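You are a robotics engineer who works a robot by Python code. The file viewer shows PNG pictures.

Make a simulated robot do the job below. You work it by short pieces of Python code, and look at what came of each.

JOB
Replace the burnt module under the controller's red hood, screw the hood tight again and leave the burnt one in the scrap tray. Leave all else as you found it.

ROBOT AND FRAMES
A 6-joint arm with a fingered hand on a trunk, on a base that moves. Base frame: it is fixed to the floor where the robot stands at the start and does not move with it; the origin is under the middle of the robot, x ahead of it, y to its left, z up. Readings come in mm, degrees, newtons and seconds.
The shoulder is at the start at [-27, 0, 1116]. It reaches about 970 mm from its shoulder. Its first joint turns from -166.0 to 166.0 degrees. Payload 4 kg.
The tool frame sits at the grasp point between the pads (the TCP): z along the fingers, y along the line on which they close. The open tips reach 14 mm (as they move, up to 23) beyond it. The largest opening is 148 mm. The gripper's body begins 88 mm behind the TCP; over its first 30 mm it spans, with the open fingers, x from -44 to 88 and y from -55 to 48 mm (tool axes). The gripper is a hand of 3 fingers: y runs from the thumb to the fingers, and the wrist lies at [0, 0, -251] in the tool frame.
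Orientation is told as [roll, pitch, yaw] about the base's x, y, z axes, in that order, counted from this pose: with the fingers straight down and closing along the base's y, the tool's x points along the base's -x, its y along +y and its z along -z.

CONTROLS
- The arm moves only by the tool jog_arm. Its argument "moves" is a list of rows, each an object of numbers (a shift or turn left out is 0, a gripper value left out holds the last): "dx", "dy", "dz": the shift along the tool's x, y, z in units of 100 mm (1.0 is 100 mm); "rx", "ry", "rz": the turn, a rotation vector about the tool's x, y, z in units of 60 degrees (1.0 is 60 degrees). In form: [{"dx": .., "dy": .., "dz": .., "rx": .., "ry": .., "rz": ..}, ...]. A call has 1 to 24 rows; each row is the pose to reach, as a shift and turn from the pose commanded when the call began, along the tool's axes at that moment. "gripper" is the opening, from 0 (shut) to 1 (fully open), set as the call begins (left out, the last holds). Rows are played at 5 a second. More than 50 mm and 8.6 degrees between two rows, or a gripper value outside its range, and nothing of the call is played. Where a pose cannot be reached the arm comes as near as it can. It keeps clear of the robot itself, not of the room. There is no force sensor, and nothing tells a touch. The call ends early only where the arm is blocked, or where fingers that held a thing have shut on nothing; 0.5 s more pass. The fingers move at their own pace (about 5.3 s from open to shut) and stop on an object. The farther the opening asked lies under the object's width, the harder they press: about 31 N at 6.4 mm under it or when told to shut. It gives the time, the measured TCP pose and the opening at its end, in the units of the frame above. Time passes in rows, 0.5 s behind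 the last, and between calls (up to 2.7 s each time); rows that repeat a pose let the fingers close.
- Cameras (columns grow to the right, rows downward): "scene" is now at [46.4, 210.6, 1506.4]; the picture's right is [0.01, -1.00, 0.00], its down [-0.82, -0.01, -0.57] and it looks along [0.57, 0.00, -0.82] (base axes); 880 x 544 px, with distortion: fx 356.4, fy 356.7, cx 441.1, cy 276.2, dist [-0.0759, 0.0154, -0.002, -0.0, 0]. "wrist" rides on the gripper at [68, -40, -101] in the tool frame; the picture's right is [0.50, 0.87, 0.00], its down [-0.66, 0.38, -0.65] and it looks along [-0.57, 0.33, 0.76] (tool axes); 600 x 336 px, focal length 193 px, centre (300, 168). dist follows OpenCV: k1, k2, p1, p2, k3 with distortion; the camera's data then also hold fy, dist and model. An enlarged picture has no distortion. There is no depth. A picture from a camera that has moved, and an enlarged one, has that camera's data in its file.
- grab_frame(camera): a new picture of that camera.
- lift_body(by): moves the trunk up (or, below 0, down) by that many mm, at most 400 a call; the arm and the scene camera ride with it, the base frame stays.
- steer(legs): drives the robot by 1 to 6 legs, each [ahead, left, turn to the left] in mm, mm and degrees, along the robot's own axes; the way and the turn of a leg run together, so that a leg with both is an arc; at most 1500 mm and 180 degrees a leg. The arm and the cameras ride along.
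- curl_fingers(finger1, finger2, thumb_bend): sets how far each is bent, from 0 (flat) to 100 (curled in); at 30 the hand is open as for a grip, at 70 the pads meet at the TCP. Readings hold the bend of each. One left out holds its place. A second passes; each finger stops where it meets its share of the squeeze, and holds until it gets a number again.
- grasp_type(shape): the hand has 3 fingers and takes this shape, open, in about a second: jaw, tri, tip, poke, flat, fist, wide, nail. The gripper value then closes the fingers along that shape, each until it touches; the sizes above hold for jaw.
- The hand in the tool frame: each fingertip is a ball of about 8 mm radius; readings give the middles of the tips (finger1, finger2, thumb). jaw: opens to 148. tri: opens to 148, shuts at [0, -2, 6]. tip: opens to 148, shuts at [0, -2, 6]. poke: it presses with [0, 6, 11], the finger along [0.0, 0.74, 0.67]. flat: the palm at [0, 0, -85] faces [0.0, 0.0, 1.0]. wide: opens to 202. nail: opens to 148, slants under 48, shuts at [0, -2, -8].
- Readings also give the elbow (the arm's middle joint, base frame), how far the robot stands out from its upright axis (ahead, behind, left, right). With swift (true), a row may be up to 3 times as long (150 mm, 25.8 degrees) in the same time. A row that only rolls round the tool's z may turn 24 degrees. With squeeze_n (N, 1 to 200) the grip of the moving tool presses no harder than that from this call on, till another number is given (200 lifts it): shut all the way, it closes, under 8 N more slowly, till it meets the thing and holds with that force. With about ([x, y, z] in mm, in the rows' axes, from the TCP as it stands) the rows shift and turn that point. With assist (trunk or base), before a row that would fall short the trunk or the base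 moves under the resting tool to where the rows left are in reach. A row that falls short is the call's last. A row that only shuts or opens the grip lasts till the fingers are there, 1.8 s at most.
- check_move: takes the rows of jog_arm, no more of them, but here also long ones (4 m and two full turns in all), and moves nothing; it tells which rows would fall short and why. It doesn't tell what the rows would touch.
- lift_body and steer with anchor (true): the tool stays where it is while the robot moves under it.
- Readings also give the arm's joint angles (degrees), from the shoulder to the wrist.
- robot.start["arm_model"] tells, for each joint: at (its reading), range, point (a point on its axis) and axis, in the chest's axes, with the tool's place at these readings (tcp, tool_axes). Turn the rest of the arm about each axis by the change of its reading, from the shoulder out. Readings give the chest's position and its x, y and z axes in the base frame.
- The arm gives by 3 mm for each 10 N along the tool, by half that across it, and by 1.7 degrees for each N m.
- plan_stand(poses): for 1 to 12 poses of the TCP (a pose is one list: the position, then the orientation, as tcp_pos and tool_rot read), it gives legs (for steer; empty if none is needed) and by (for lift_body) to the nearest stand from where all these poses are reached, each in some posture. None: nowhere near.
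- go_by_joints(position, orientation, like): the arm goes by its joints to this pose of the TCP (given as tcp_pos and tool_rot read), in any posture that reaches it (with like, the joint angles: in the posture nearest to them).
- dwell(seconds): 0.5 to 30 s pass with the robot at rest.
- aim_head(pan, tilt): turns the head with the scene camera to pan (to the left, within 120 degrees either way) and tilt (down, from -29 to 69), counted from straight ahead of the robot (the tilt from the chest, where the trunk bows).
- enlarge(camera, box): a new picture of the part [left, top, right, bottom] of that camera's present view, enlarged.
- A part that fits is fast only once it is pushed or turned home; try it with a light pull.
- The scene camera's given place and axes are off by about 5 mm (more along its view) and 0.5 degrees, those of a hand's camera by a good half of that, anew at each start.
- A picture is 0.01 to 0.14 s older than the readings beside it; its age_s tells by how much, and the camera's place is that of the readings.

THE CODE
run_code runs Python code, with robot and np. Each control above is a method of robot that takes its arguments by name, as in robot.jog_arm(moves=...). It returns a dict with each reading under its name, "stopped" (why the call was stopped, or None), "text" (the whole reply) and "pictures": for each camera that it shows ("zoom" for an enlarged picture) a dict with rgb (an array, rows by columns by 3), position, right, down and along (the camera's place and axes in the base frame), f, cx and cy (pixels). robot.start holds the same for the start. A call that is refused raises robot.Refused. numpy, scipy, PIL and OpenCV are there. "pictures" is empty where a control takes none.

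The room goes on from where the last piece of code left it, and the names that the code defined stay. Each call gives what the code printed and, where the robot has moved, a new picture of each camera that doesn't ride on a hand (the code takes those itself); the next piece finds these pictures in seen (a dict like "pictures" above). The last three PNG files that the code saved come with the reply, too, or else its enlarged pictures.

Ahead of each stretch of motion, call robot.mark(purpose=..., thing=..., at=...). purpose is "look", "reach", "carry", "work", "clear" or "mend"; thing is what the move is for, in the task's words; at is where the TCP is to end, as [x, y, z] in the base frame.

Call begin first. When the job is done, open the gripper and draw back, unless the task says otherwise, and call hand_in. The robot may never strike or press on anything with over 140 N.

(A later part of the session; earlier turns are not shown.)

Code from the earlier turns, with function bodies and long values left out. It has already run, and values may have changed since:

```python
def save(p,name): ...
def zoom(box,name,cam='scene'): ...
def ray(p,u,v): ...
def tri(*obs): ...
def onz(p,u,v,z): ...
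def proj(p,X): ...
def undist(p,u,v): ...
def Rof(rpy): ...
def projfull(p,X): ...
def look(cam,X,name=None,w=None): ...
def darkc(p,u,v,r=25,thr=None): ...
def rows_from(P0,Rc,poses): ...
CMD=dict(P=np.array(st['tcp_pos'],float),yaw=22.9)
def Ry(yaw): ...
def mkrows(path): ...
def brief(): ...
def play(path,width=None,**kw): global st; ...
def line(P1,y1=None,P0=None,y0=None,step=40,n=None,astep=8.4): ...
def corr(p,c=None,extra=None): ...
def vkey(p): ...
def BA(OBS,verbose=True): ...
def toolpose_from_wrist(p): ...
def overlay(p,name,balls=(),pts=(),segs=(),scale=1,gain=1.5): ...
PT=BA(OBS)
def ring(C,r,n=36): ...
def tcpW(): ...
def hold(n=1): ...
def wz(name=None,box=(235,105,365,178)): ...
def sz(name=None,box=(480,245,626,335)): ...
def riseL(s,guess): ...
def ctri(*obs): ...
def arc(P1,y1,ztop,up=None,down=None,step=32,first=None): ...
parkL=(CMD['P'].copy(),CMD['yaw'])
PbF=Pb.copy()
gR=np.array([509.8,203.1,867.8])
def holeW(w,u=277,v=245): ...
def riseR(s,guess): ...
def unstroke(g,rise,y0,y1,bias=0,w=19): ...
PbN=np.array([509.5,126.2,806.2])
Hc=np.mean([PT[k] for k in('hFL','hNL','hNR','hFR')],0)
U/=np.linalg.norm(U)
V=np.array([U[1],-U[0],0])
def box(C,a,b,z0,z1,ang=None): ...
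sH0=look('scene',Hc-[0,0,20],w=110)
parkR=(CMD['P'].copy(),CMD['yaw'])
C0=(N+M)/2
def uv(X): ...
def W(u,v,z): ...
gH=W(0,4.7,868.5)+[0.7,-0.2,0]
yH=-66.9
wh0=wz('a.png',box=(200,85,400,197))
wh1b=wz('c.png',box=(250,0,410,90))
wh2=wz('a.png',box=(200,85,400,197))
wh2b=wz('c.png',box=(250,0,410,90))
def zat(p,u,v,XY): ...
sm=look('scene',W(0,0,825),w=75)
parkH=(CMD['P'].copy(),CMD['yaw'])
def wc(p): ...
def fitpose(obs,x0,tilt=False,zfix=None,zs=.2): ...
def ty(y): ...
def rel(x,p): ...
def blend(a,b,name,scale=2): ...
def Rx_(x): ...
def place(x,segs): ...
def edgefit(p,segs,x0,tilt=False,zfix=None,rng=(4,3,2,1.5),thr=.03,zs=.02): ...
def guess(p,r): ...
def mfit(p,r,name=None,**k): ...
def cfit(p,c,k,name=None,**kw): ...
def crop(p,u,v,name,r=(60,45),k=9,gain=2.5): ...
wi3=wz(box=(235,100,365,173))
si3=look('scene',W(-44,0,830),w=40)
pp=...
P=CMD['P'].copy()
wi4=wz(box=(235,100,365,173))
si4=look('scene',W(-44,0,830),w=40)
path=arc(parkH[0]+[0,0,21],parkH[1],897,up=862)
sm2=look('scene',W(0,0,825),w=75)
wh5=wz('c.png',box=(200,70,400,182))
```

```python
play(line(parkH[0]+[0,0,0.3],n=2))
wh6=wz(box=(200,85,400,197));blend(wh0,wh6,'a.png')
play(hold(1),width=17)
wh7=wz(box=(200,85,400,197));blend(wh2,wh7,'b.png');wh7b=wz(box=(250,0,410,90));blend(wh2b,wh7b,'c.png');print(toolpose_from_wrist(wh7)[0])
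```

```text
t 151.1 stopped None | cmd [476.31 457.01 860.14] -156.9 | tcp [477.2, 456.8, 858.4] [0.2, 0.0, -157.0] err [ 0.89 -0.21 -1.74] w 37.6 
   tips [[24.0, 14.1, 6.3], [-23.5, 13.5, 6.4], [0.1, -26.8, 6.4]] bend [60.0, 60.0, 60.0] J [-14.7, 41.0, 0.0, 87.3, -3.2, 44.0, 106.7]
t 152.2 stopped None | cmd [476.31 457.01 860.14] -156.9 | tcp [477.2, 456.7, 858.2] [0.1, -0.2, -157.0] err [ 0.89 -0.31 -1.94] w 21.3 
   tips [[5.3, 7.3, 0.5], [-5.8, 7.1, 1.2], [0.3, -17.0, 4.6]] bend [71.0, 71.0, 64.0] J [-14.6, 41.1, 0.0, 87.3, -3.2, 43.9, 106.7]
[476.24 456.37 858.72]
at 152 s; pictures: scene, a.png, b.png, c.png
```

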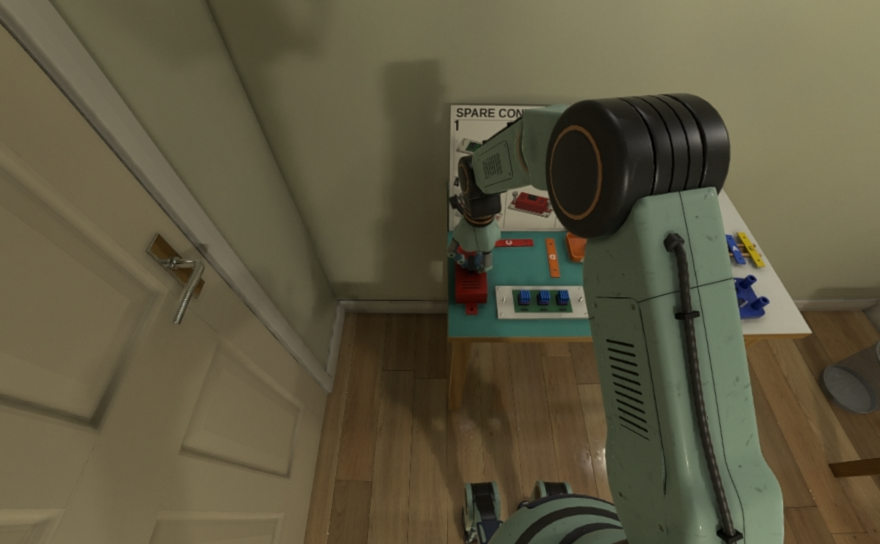

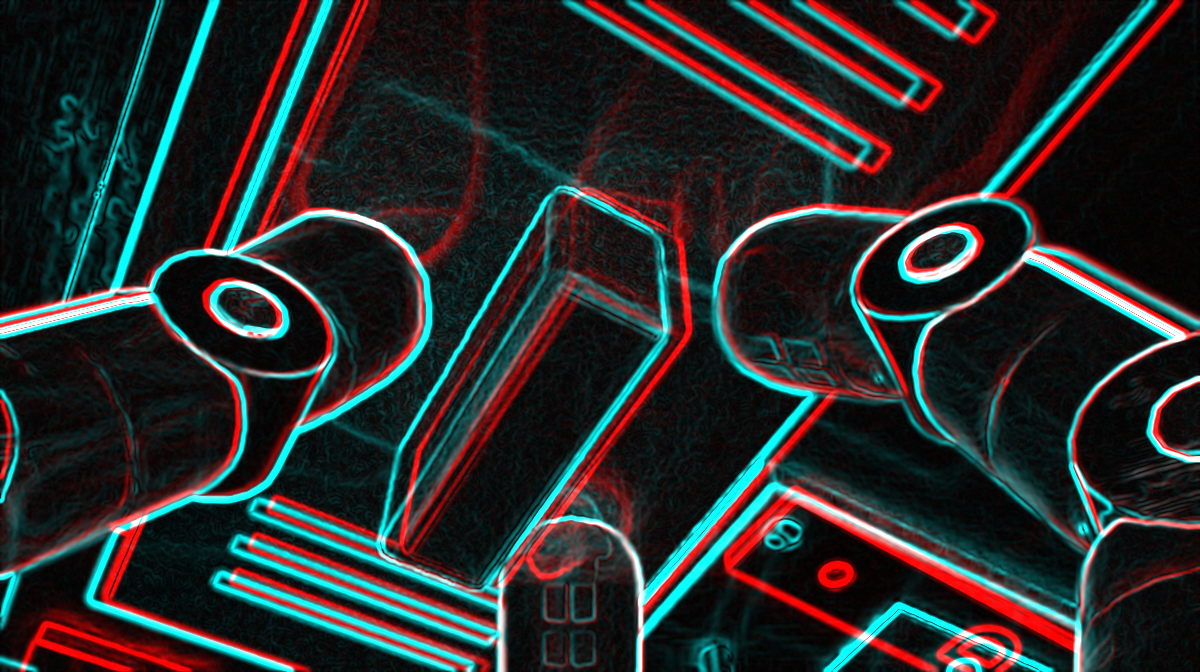

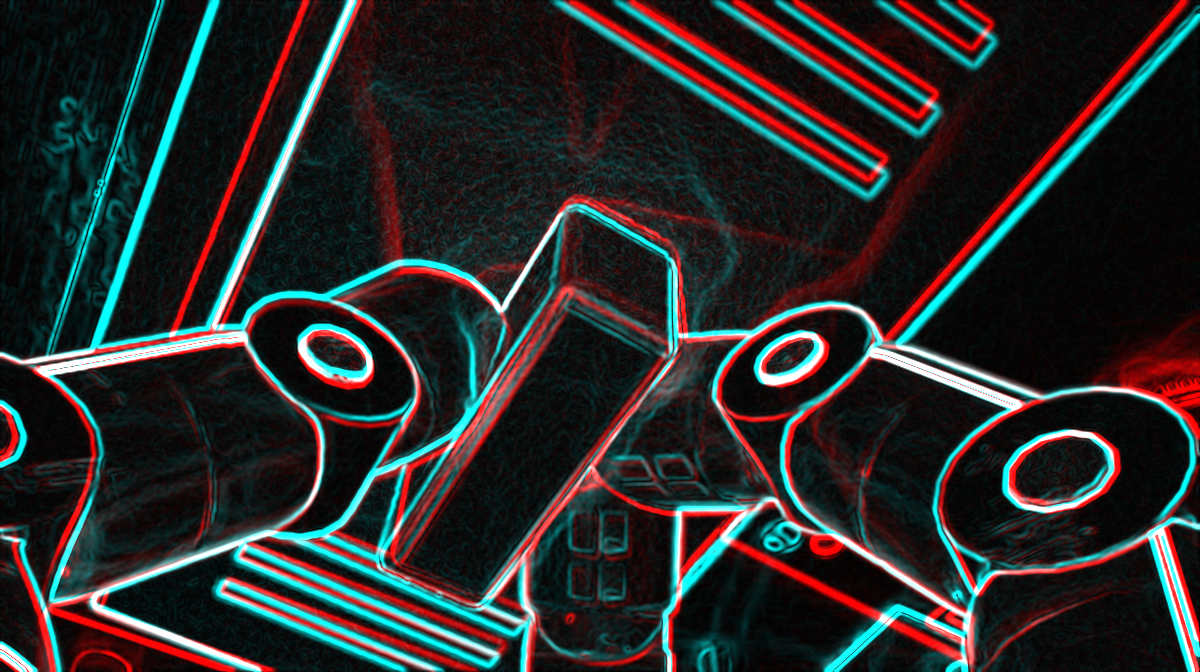

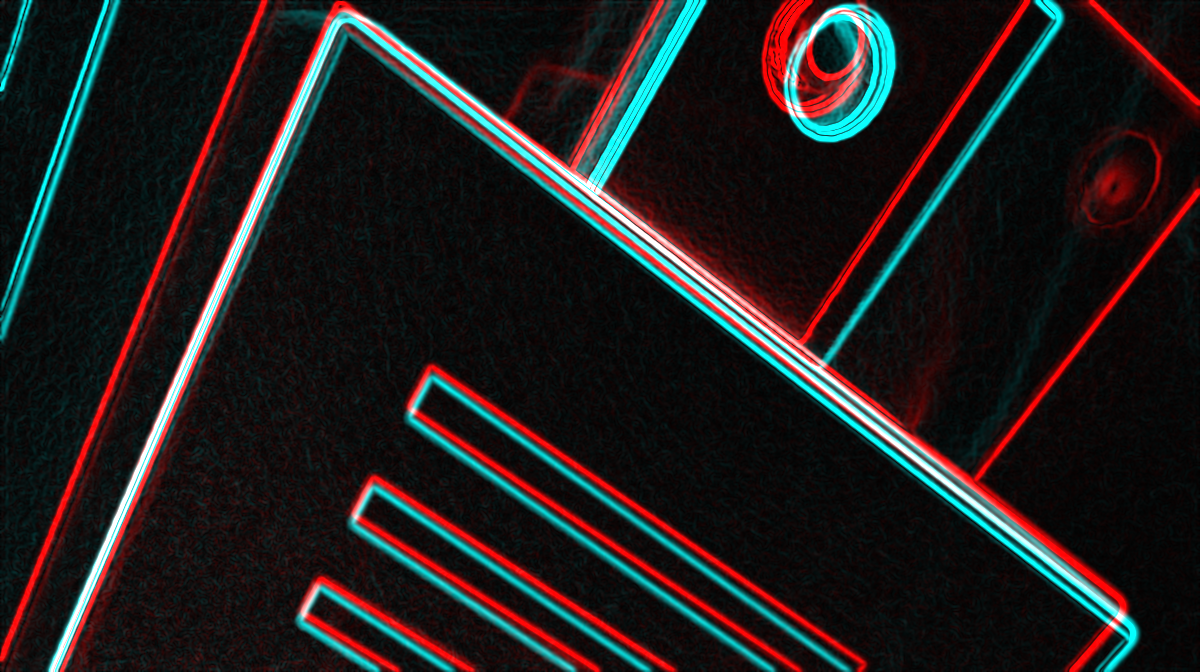

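```python
def toolof(p,u,v,dz):
    P,y=p['cmd'];return Ry(y).T@(onz(corr(wc(p)),u,v,P[2]-dz)-P)
print('hole now',toolof(wh7b,420,36.5,54.6),'hole before',toolof(wh2b,410,25,55.5),'stud tip',toolof(wh1b,433,24,40),toolof(wh2b,418,21,50))
gH2=gH+0.5*U-2.2*V
robot.mark(purpose='carry',thing='red hood back onto its studs',at=[gH2[0],gH2[1],868])
path=arc([gH2[0],gH2[1],891],yH,930,up=905,down=918,first=[6,14]);print(len(path))
play(path)
wh8=wz(box=(200,85,400,197));wh8b=wz(box=(250,0,410,90));blend(wh7b,wh8b,'c.png');print(toolpose_from_wrist(wh8)[0])
wh8c=wz('a.png',box=(310,0,410,56))
sH1=look('scene',Hc-[0,0,20],w=110);overlay(sH1,'b.png',scale=1.6)
```

```text
hole now [85.98 -0.98 54.6 ] hole before [86.35 -3.23 55.5 ] stud tip [86.6  -3.63 40.  ] [86.82 -3.63 50.  ]
17
t 156.1 stopped None | cmd [476.77 285.46 891.  ] -66.9 | tcp [477.9, 285.9, 890.0] [-0.3, -0.1, -67.1] err [ 1.13  0.44 -1.  ] w 19.9 
   tips [[5.8, 7.6, 1.2], [-6.7, 7.1, 1.6], [0.3, -17.0, 4.6]] bend [71.0, 71.0, 64.0] J [1.7, 28.2, 0.0, 107.0, 0.2, 36.9, -1.8]
[476.06 286.99 890.85]
at 156 s; pictures: scene, c.png, a.png, b.png
```

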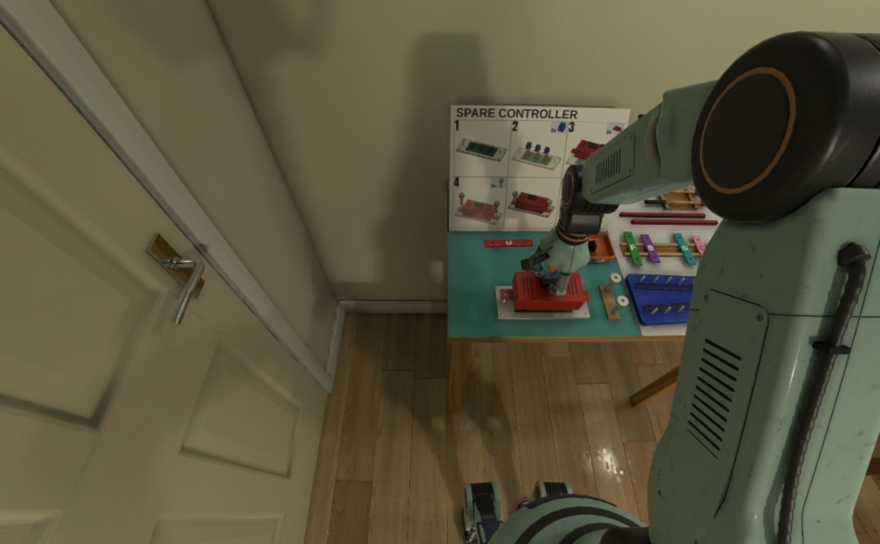

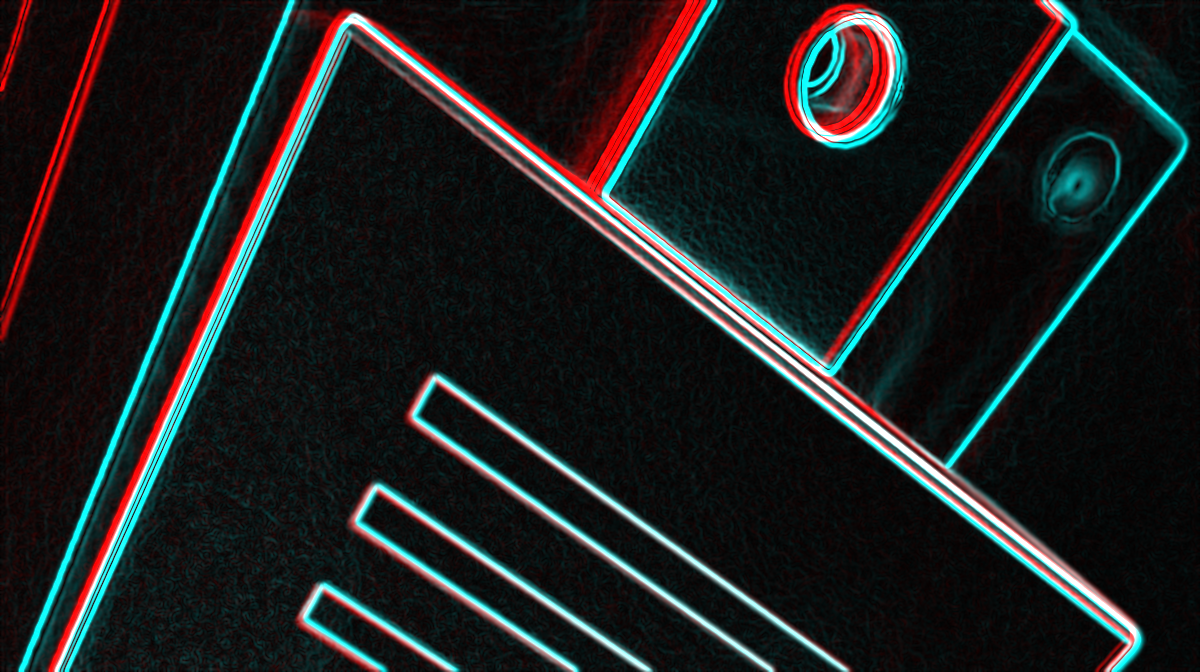

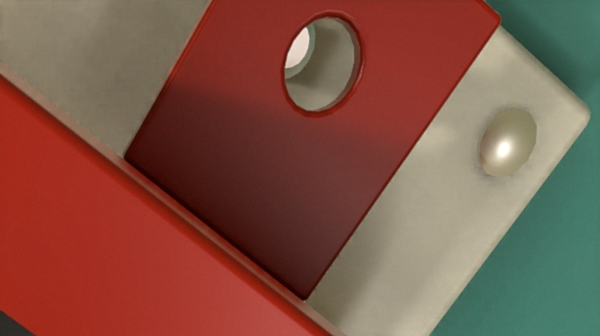

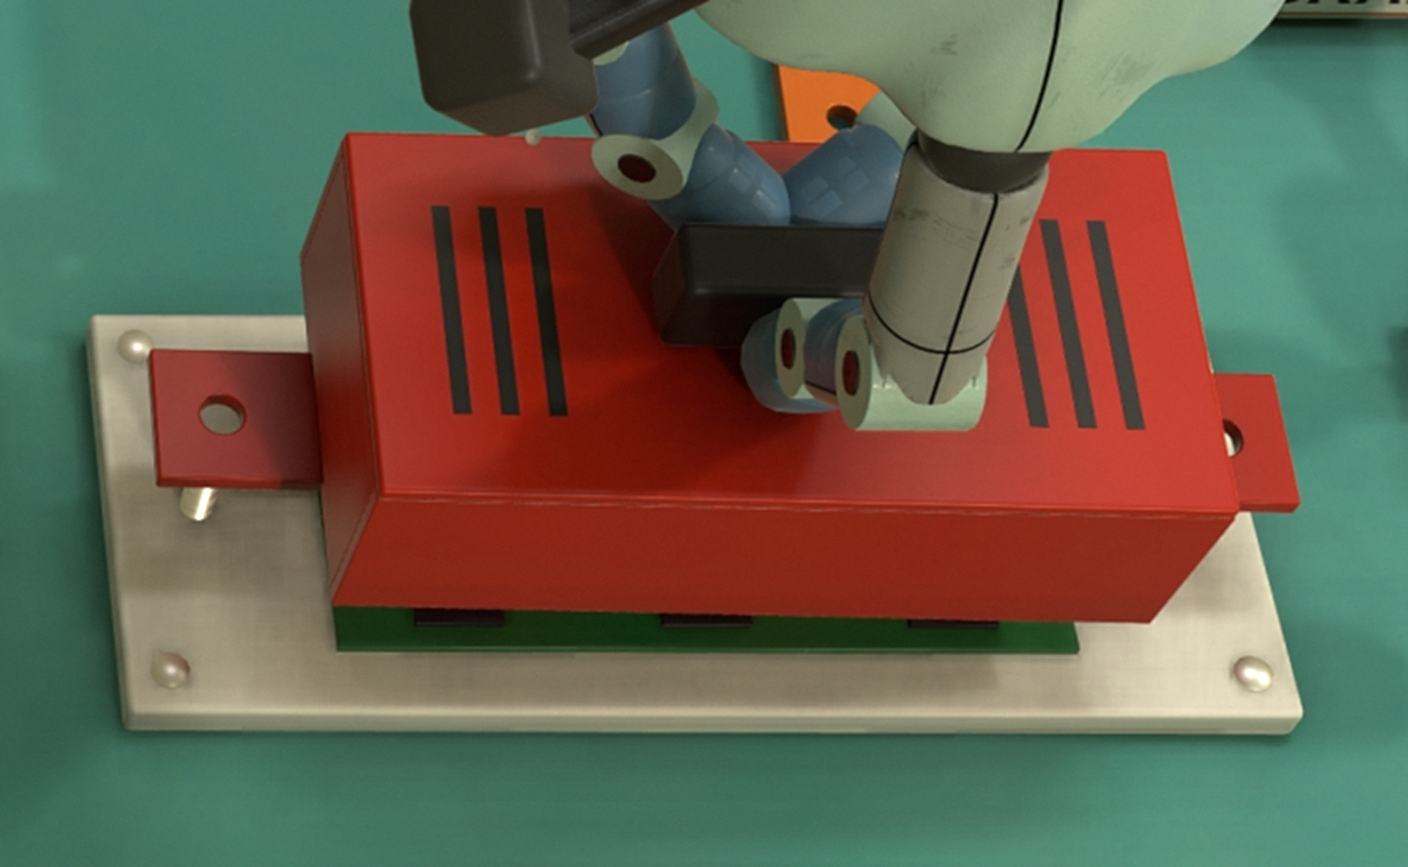

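```python
k=1.6
qs=corr(sH0)
tl,tr=onz(qs,211/k,452/k,827.6),onz(qs,1197/k,456/k,827.6);print('studs',uv(tl),uv(tr))
qs['position']=qs['position']-np.r_[((tl+tr)/2-C0)[:2],0]
ref=dict(FL=(313,215,851.5),FR=(1105,217,851.5),NR=(1189,558,851.5),NL=(354,557,851.5),bNL=(313,675,809.6),bNR=(1111,678,809.6),lF=(128,435,812.6),lN=(139,559,812.6),rF=(1221,439,812.6),rN=(1251,562,812.6),hole=(201,496,812.6))
HM={n:uv(onz(qs,a/k,b/k,z))-[0,0,812.6] for n,(a,b,z) in ref.items()};print(HM)
now=dict(FL=(348,133),FR=(1165,152),NR=(1238,512),NL=(381,494),bNL=(332,605),bNR=(1150,622),lF=(151,350),lN=(158,479),rF=(1273,375),rN=(1299,503),hole=(222,414))
qb,qc,qa=corr(wc(wh8b)),corr(wc(wh8c)),corr(wc(wh8))
d1=onz(qc,295,47,827.6)-W(87.5,0,827.6);d2=onz(qc,509,142,809.7)-PT['rFL'];print('wrist offsets',d1,d2)
for q_ in(qa,qb,qc): q_['position']=q_['position']-np.r_[((d1+d2)/2)[:2],0]
obs_s=[(qs,a/k,b/k,HM[n]) for n,(a,b) in now.items()]
obs_w=[(qb,351/2,13/2,HM['NL']),(qb,1141/2,636/2,HM['FL']),(qc,323,63,HM['hole']),(qc,503,19,HM['lF'])]
for ob in(obs_s,obs_s+obs_w):
    xh,e=fitpose(ob,[*W(0,0,836),23.1],tilt=True);print(xh,e,[uv(xh[:3]+Rx_(xh)@[s*87.5,0,-3]) for s in(1,-1)],'roll/pitch',np.r_[xh[4:],0]@U,np.r_[xh[4:],0]@V)
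print('hole tri',uv(tri((qs,222/k,414/k),(qc,323,63))[0]))
```

```text
studs [ 87.99   0.2  827.6 ] [-87.04   0.15 827.6 ]
{'FL': array([69.58, 34.75, 38.9 ]), 'FR': array([-71.05,  34.96,  38.9 ]), 'NR': array([-70.55, -34.54,  38.9 ]), 'NL': array([ 70.37, -34.97,  38.9 ]), 'bNL': array([ 70.24, -34.92,  -3.  ]), 'bNR': array([-70.54, -34.9 ,  -3.  ]), 'lF': array([99.15, 12.63,  0.  ]), 'lN': array([ 99.44, -13.27,   0.  ]), 'rF': array([-99.68,  12.67,   0.  ]), 'rN': array([-99.24, -13.01,   0.  ]), 'hole': array([87.1 , -0.18,  0.  ])}
wrist offsets [ 1.95 -0.07  0.  ] [ 1.35  0.61 -0.02]
[474.03 283.93 837.42  22.17   1.98  -3.34] 0.52 [array([ 87.23,   1.57, 835.3 ]), array([-87.74,  -1.28, 833.55])] roll/pitch -3.843159441208346 0.5080713846941769
[474.62 283.84 836.63  22.33   2.08  -3.41] 1.3 [array([ 86.92,   1.83, 834.59]), array([-88.06,  -0.52, 832.68])] roll/pitch -3.9498810404688154 0.5699464679221472
hole tri [ 86.75   1.5  837.76]
at 156 s; pictures: none, as the robot has not moved
```

```python
P=CMD['P']+0.4*U-0.4*V;y=CMD['yaw']+0.85
play([(P-[0,0,d],y) for d in (2,5,9,13)])
wh9c=wz('a.png',box=(310,0,410,56));print(toolpose_from_wrist(wh9c)[0])
sH2=look('scene',Hc-[0,0,20],w=110);overlay(sH2,'b.png',scale=1.6)
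```

```text
t 157.4 stopped None | cmd [476.25 285.67 878.  ] -66.1 | tcp [475.5, 285.1, 878.0] [-0.2, -0.1, -66.2] err [-0.75 -0.57  0.  ] w 19.3 
   tips [[5.8, 7.6, 1.2], [-6.7, 7.1, 1.6], [-0.3, -17.7, 5.9]] bend [71.0, 71.0, 64.0] J [1.5, 29.5, 0.0, 107.3, 0.2, 35.3, -2.7]
[474.85 286.71 877.29]
at 157 s; pictures: scene, a.png, b.png
```

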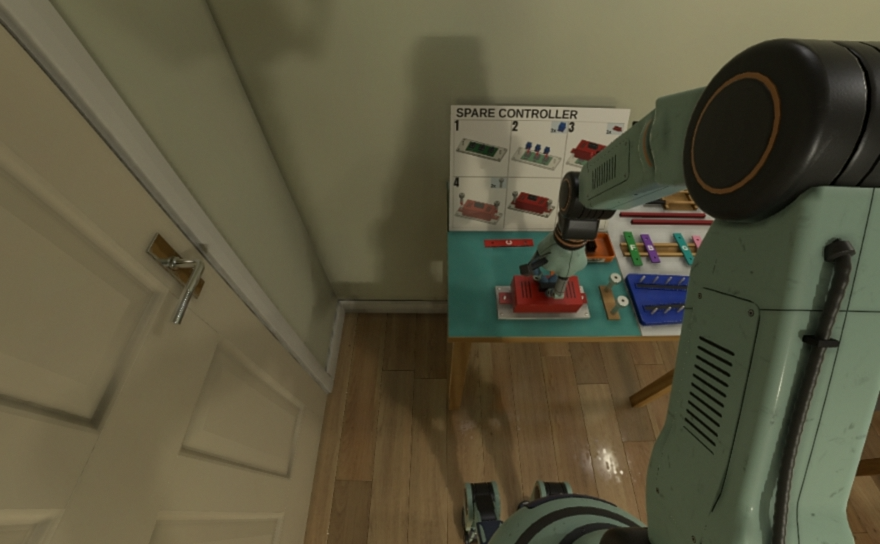

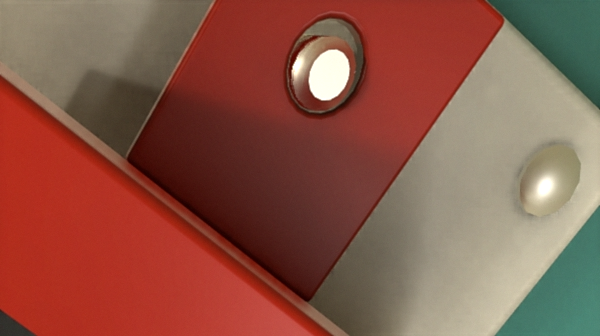

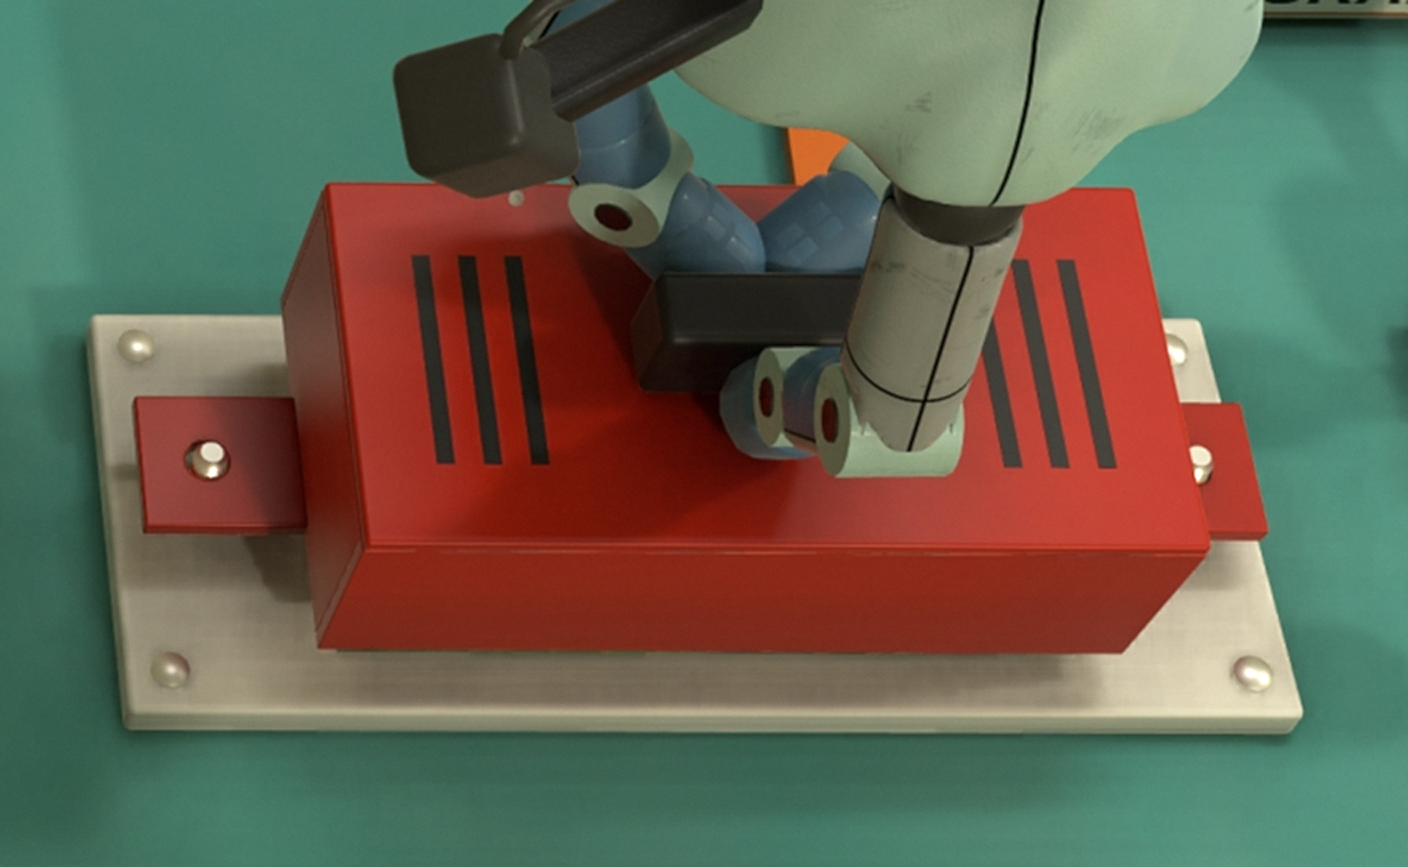

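```python
P=CMD['P']-0.3*U;y=CMD['yaw']
play([(P-[0,0,d]+s*V,y) for d,s in ((4,0),(8,0.5),(10.5,2),(12,3))])
robot.mark(purpose='clear',thing='red hood',at=CMD['P'].tolist())
play(hold(1)+[(CMD['P']+[0,0,3],y)],width=40)
sH3=look('scene',Hc-[0,0,20],w=110);overlay(sH3,'a.png',scale=1.2);blend(sH0,sH3,'b.png',scale=1.6)
sp=sz('c.png');a=darkc(sp,814,195,15);b=darkc(sp,858,332,15)
nF=onz(corr(sp),*a[1:],861.2);nN=onz(corr(sp),*b[1:],861.2);print(nF,PbF,nN,PbN,parkL,parkR)
```

```text
t 158.7 stopped None | cmd [479.13 286.57 866.  ] -66.1 | tcp [478.2, 285.8, 867.4] [-0.3, -0.1, -66.2] err [-0.93 -0.77  1.4 ] w 18.4 
   tips [[6.0, 7.9, 2.3], [-6.7, 7.8, 3.0], [-0.3, -17.7, 5.9]] bend [71.0, 70.0, 65.0] J [1.6, 31.1, 0.0, 106.6, 0.2, 34.5, -2.8]
t 160.8 stopped None | cmd [479.13 286.57 869.  ] -66.1 | tcp [479.8, 287.1, 868.7] [-0.3, -0.1, -66.2] err [ 0.67  0.53 -0.3 ] w 39.2 
   tips [[23.9, 14.5, 6.1], [-24.9, 13.1, 5.6], [0.0, -29.2, 5.7]] bend [59.0, 59.0, 59.0] J [1.6, 30.9, 0.0, 106.7, 0.2, 34.5, -2.8]
[564.69 149.21 861.2 ] [564.66 149.38 806.24] [509.59 126.59 861.2 ] [509.5 126.2 806.2] (array([564.92, 150.59, 863.  ]), 70.0) (array([511.25, 126.25, 861.5 ]), 70.0)
at 161 s; pictures: scene, a.png, b.png, c.png
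```

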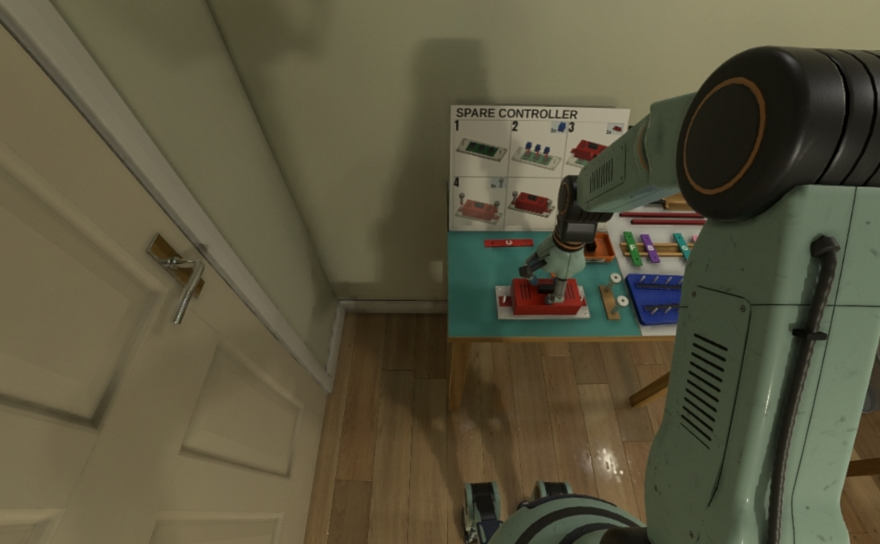

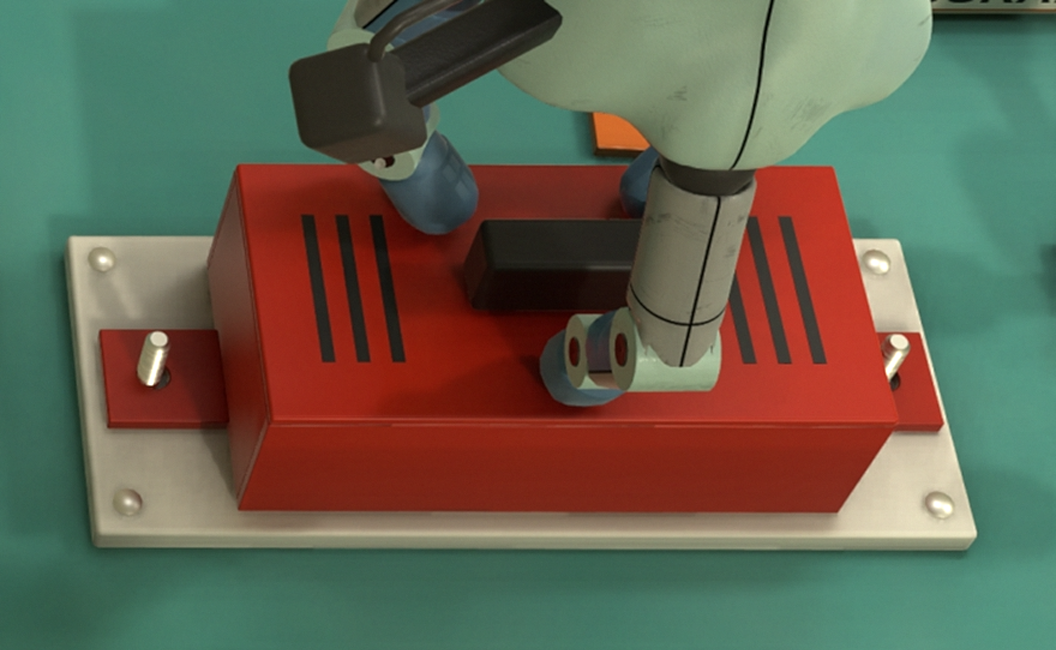

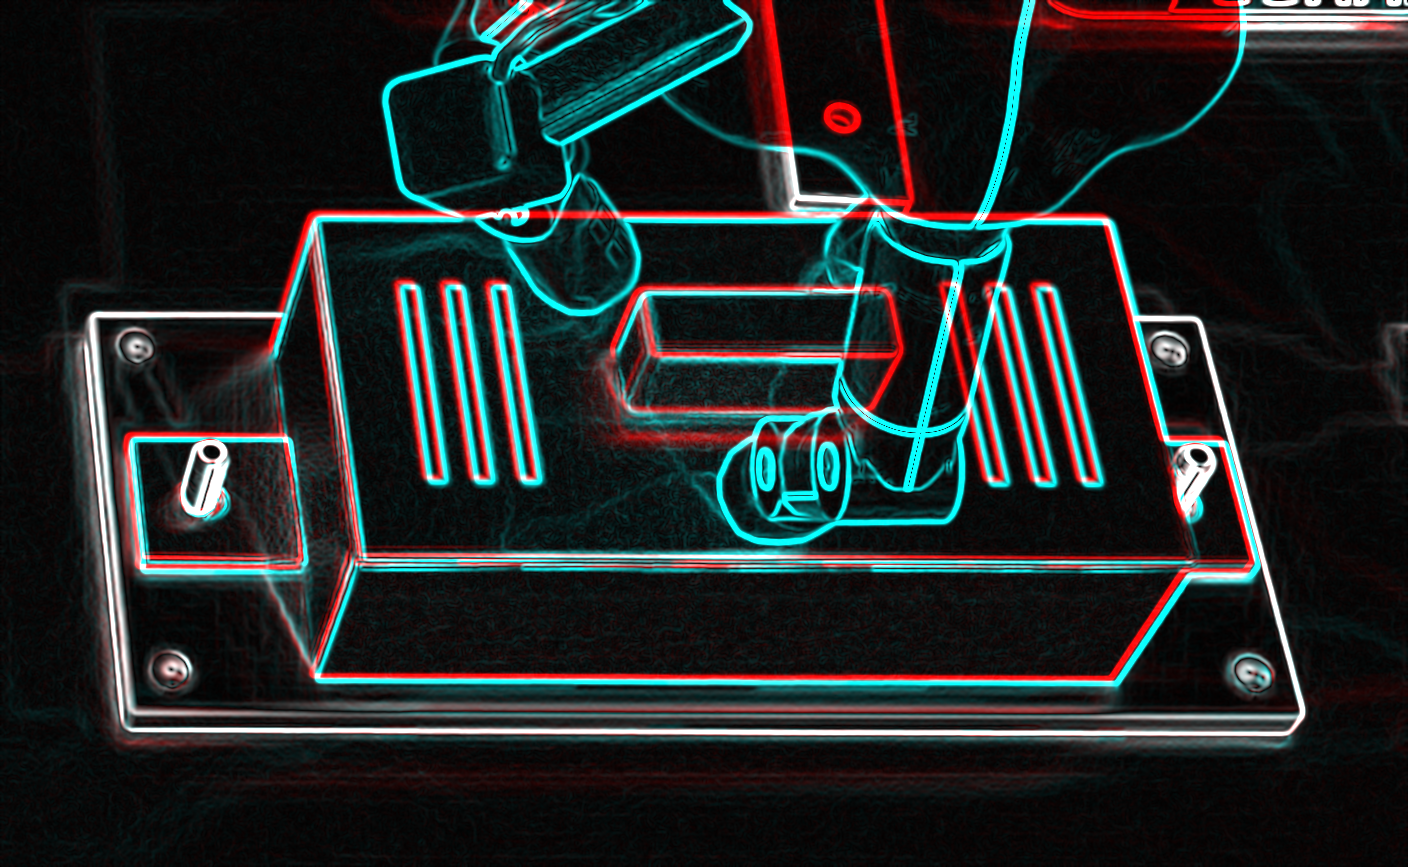

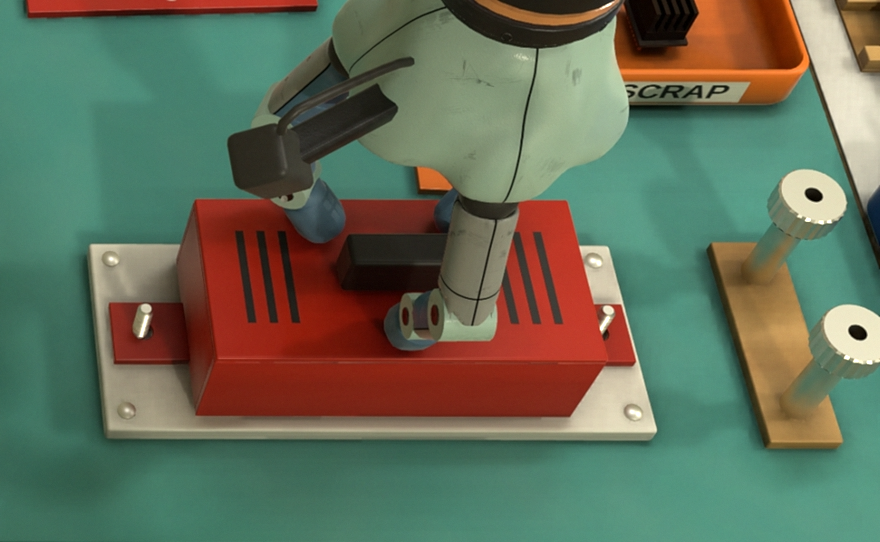

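```python
gN=np.array([510.6,126.3,861.2])
robot.mark(purpose='reach',thing='right thumb nut on its peg',at=gN.tolist())
path=arc(gN,70,903,up=890,down=881);print(len(path))
play(path,width=38)
def nutoff(name=None,dz=0):
    w=wz(name);_,u,v=holeW(w);P=CMD['P']
    d=onz(corr(wc(w)),u,v,P[2]+dz)-onz(corr(wc(w)),276,247.7,P[2]);print('hole',u,v,'offset',d,toolpose_from_wrist(w)[0]);return w,d
w,d=nutoff('a.png');s=sz('b.png',box=(520,245,666,335))
```

```text
21
t 165.3 stopped None | cmd [510.6 126.3 861.2] 70.0 | tcp [511.9, 126.0, 860.5] [0.1, 0.1, 69.9] err [ 1.3 -0.3 -0.7] w 38.3 
   tips [[22.8, 13.5, 5.7], [-24.2, 12.9, 5.7], [0.3, -26.7, 6.1]] bend [60.0, 60.0, 60.0] J [21.1, 32.2, 0.0, 107.0, 5.4, 33.5, -162.4]
hole 275.5 243.5 offset [ 0.2  -0.75  0.  ] [509.44 124.82 859.82]
at 165 s; pictures: scene, a.png, b.png
```

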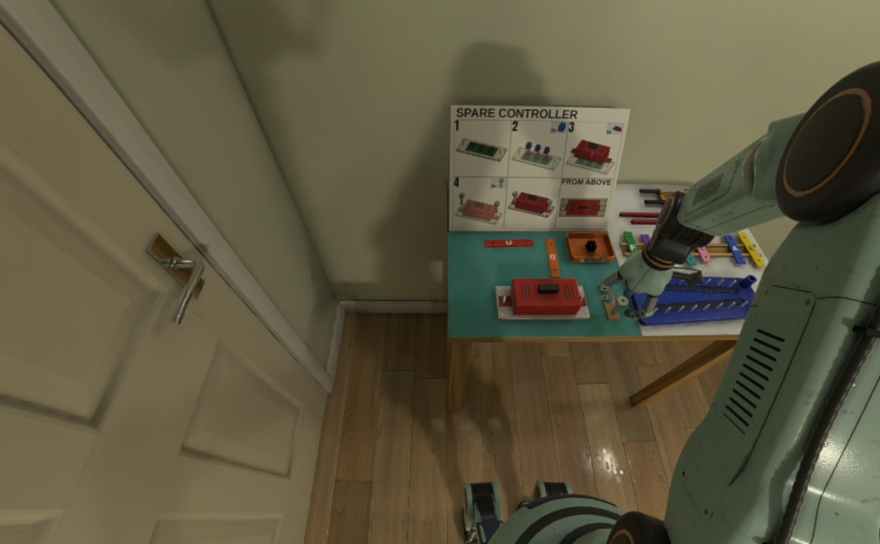

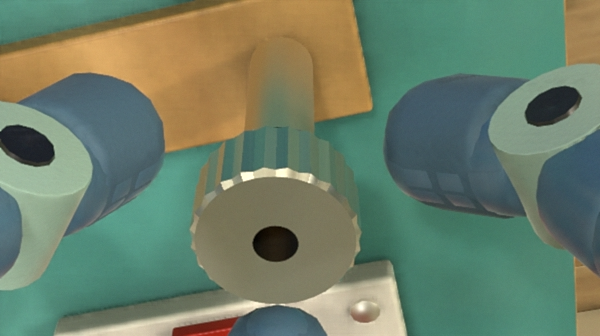

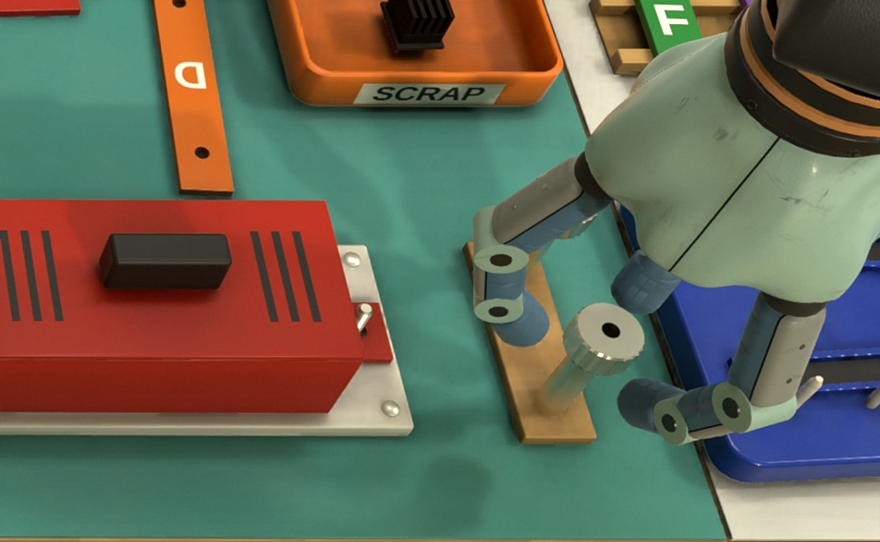

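```python
play(hold(1),width=19,squeeze_n=12)
w,d=nutoff()
robot.mark(purpose='carry',thing='right thumb nut to its stud',at=[gR[0],gR[1],872])
path=arc([gR[0],gR[1],887],87,903,up=883,down=895,first=[5,8],step=25);print(len(path))
play(path)
stR=W(-87.5,0,812.6)
def studlook(X,h):
    s=look('scene',X+[0,0,30],w=60);w=look('wrist',X+[0,0,20],w=100);w['cmd']=(CMD['P'].copy(),CMD['yaw'])
    segs=ring(X,3)+ring(X+[0,0,h],6)
    overlay(s,'a.png',segs=segs,pts=[X+[0,0,h+55]],scale=1.5);overlay(w,'b.png',segs=segs,pts=[X+[0,0,h+55]],scale=2);return s,w
w,d=nutoff()
s12,w12=studlook(stR,19)
```

```text
t 166.6 stopped None | cmd [510.6 126.3 861.2] 70.0 | tcp [511.8, 126.1, 860.8] [0.0, 0.1, 69.8] err [ 1.2 -0.2 -0.4] w 23.1 
   tips [[16.1, 8.9, 4.7], [-15.6, 8.4, 5.1], [-0.5, -17.5, 5.0]] bend [65.0, 65.0, 64.0] J [21.1, 32.1, 0.0, 107.0, 5.4, 33.4, -162.3]
hole 277.5 252.5 offset [-0.36  0.84  0.  ] [509.25 124.94 860.11]
8
t 168.7 stopped None | cmd [509.8 203.1 887. ] 87.0 | tcp [507.9, 204.6, 885.1] [-0.1, 0.0, 87.0] err [-1.9  1.5 -1.9] w 22.8 
   tips [[16.1, 8.9, 4.7], [-15.3, 8.0, 5.7], [-0.5, -17.5, 5.0]] bend [65.0, 65.0, 64.0] J [12.0, 29.4, 0.0, 105.7, 2.8, 36.9, -168.2]
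hole 277.5 252.5 offset [-0.59  0.7   0.  ] [507.22 204.86 886.8 ]
at 169 s; pictures: scene, a.png, b.png
```

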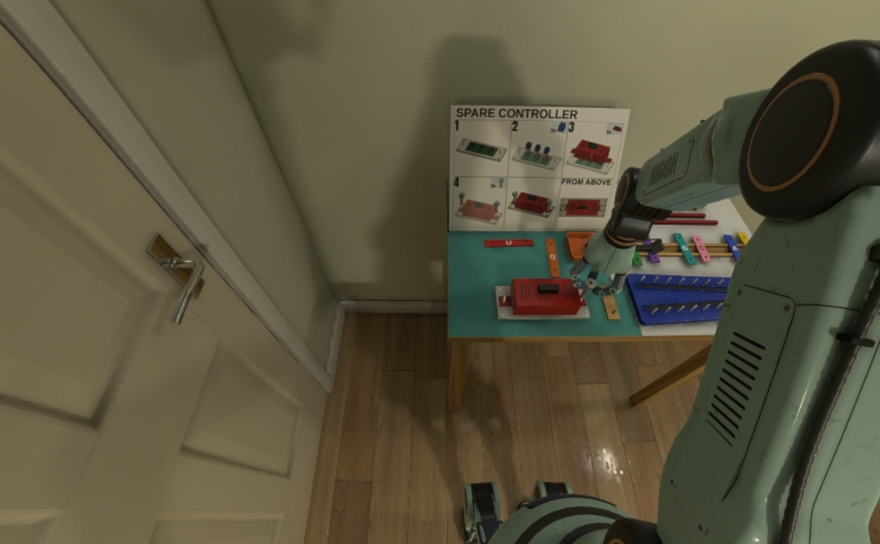

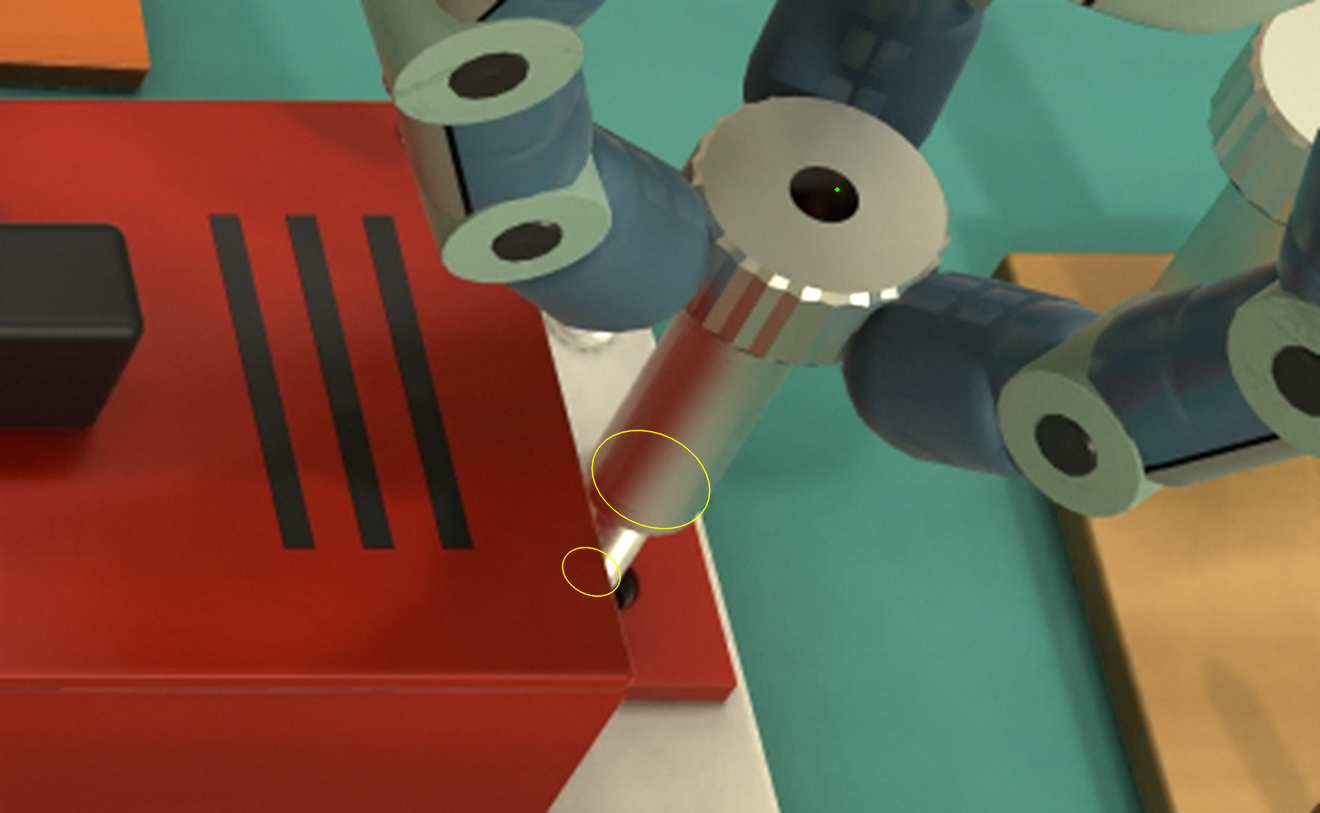

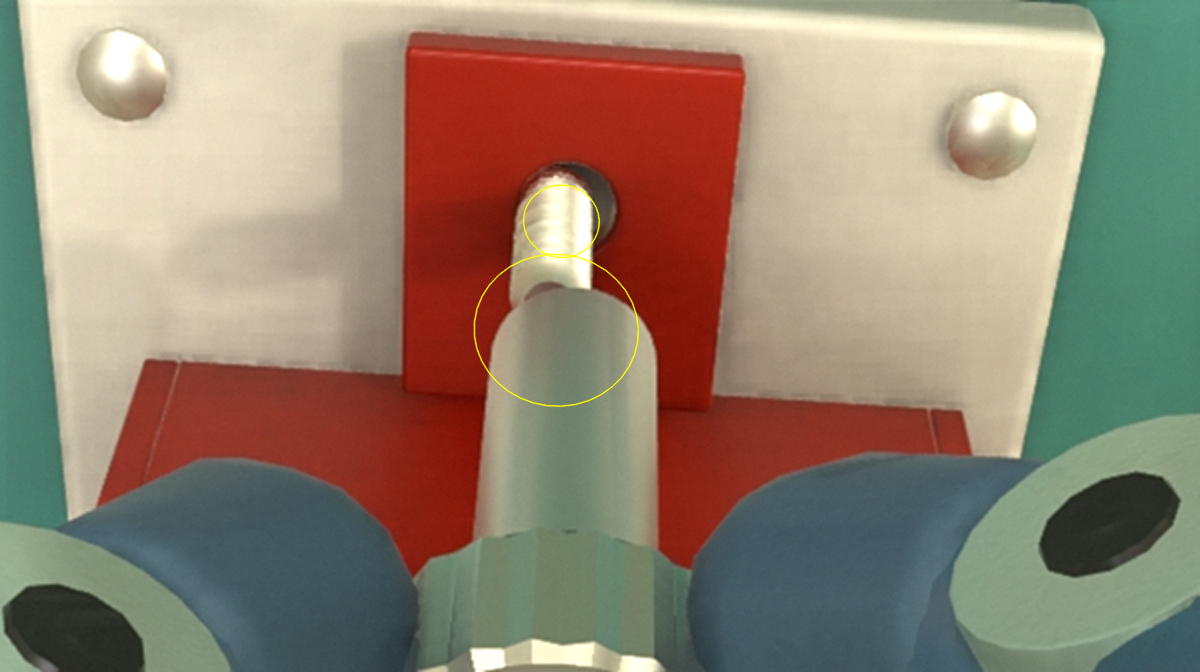

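```python
def samecam(p,refp):
    q=dict(p);q.update({k:refp[k] for k in('position','right','down','along')});return q
s12=samecam(s12,sH0)
B,e=ctri((s12,646/1.5,486/1.5),(w12,573/2,364/2));Tt,e2=ctri((sH0,1197/1.6,456/1.6),(w12,549/2,307/2));Tp,e3=ctri((s12,824.5/1.5,194.5/1.5),holeW(w))
print(B,e,Tt,e2,Tp,e3,'move',Tt-B,'lean',Tp-B)
segs=ring(B,6)+ring(Tt,2)+ring(Tt-[0,0,15],3)
overlay(s12,'a.png',segs=segs,scale=1.5);overlay(w12,'b.png',segs=segs,scale=2)
```

```text
[506.34 204.54 833.16] [0.21, 0.21] [508.75 204.18 827.05] [0.08, 0.08] [506.34 205.17 887.92] [0.13, 0.13] move [ 2.41 -0.36 -6.11] lean [ 0.    0.64 54.75]
at 169 s; pictures: a.png, b.png
```

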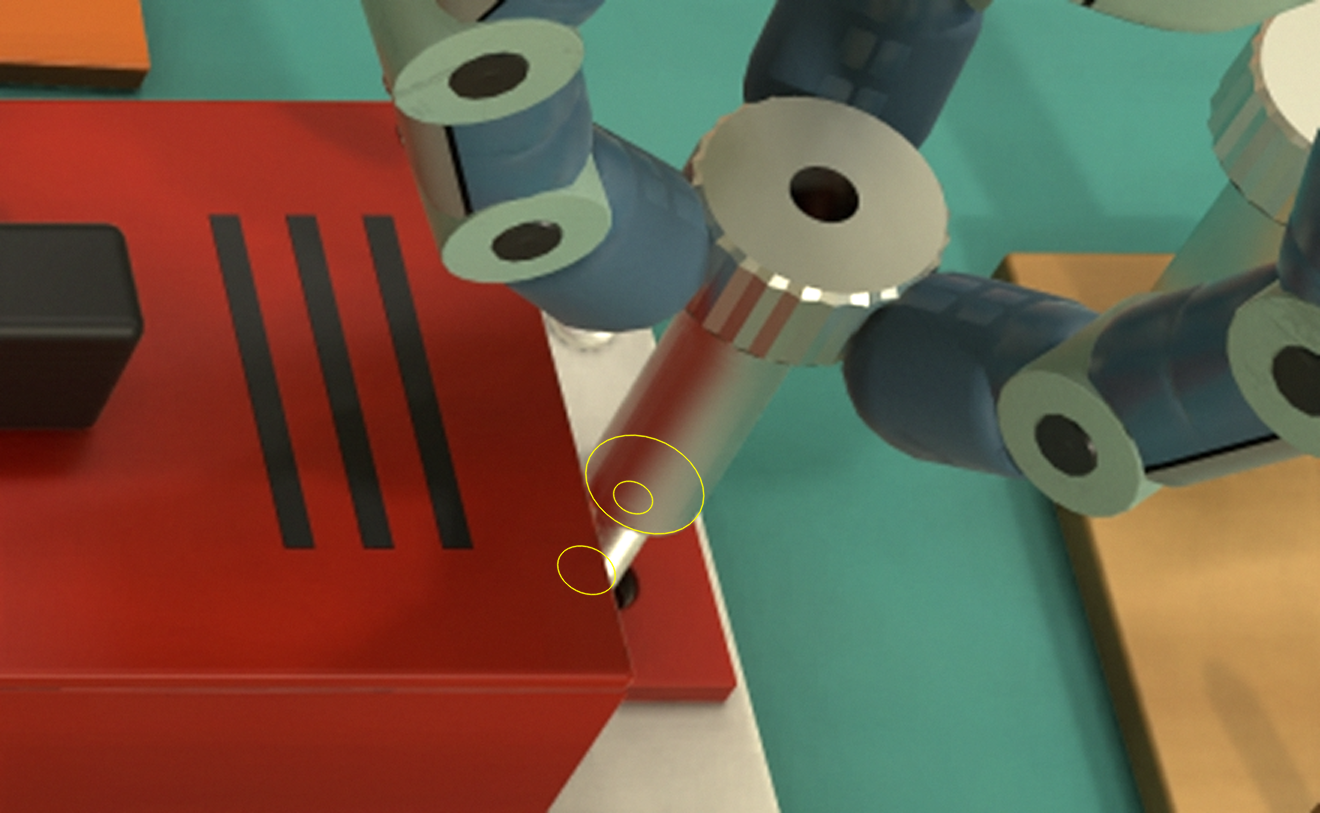

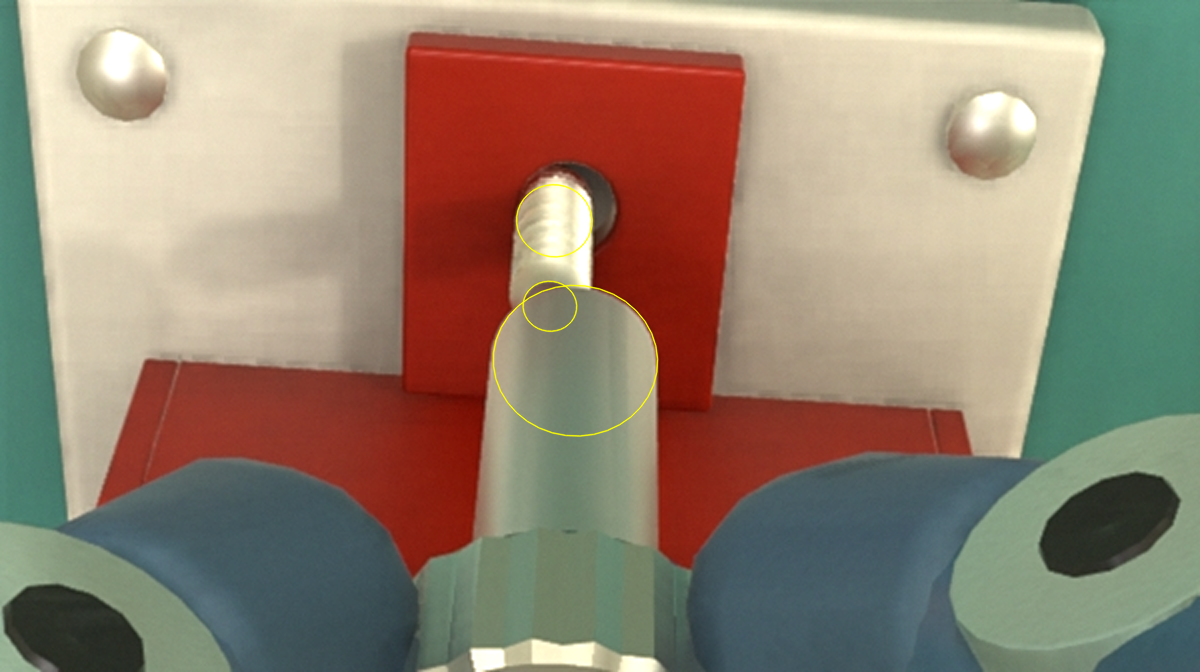

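```python
P=CMD['P']+[2.2,-0.45,0];y=CMD['yaw']
play([(P-[0,0,d],y) for d in (1.5,5,9.5)])
w,d=nutoff()
s12,w12=studlook(stR,11.5)
```

```text
t 169.8 stopped None | cmd [512.   202.65 877.5 ] 87.0 | tcp [511.6, 203.5, 879.0] [-0.2, -0.2, 87.0] err [-0.4   0.85  1.5 ] w 23.1 
   tips [[14.7, 7.4, 5.4], [-15.3, 8.0, 5.7], [-0.5, -17.5, 5.0]] bend [65.0, 66.0, 64.0] J [12.1, 30.6, 0.0, 105.0, 2.9, 36.4, -168.4]
hole 275.5 256.5 offset [-0.66  1.5   0.  ] [511.48 203.64 879.93]
at 170 s; pictures: scene, a.png, b.png
```

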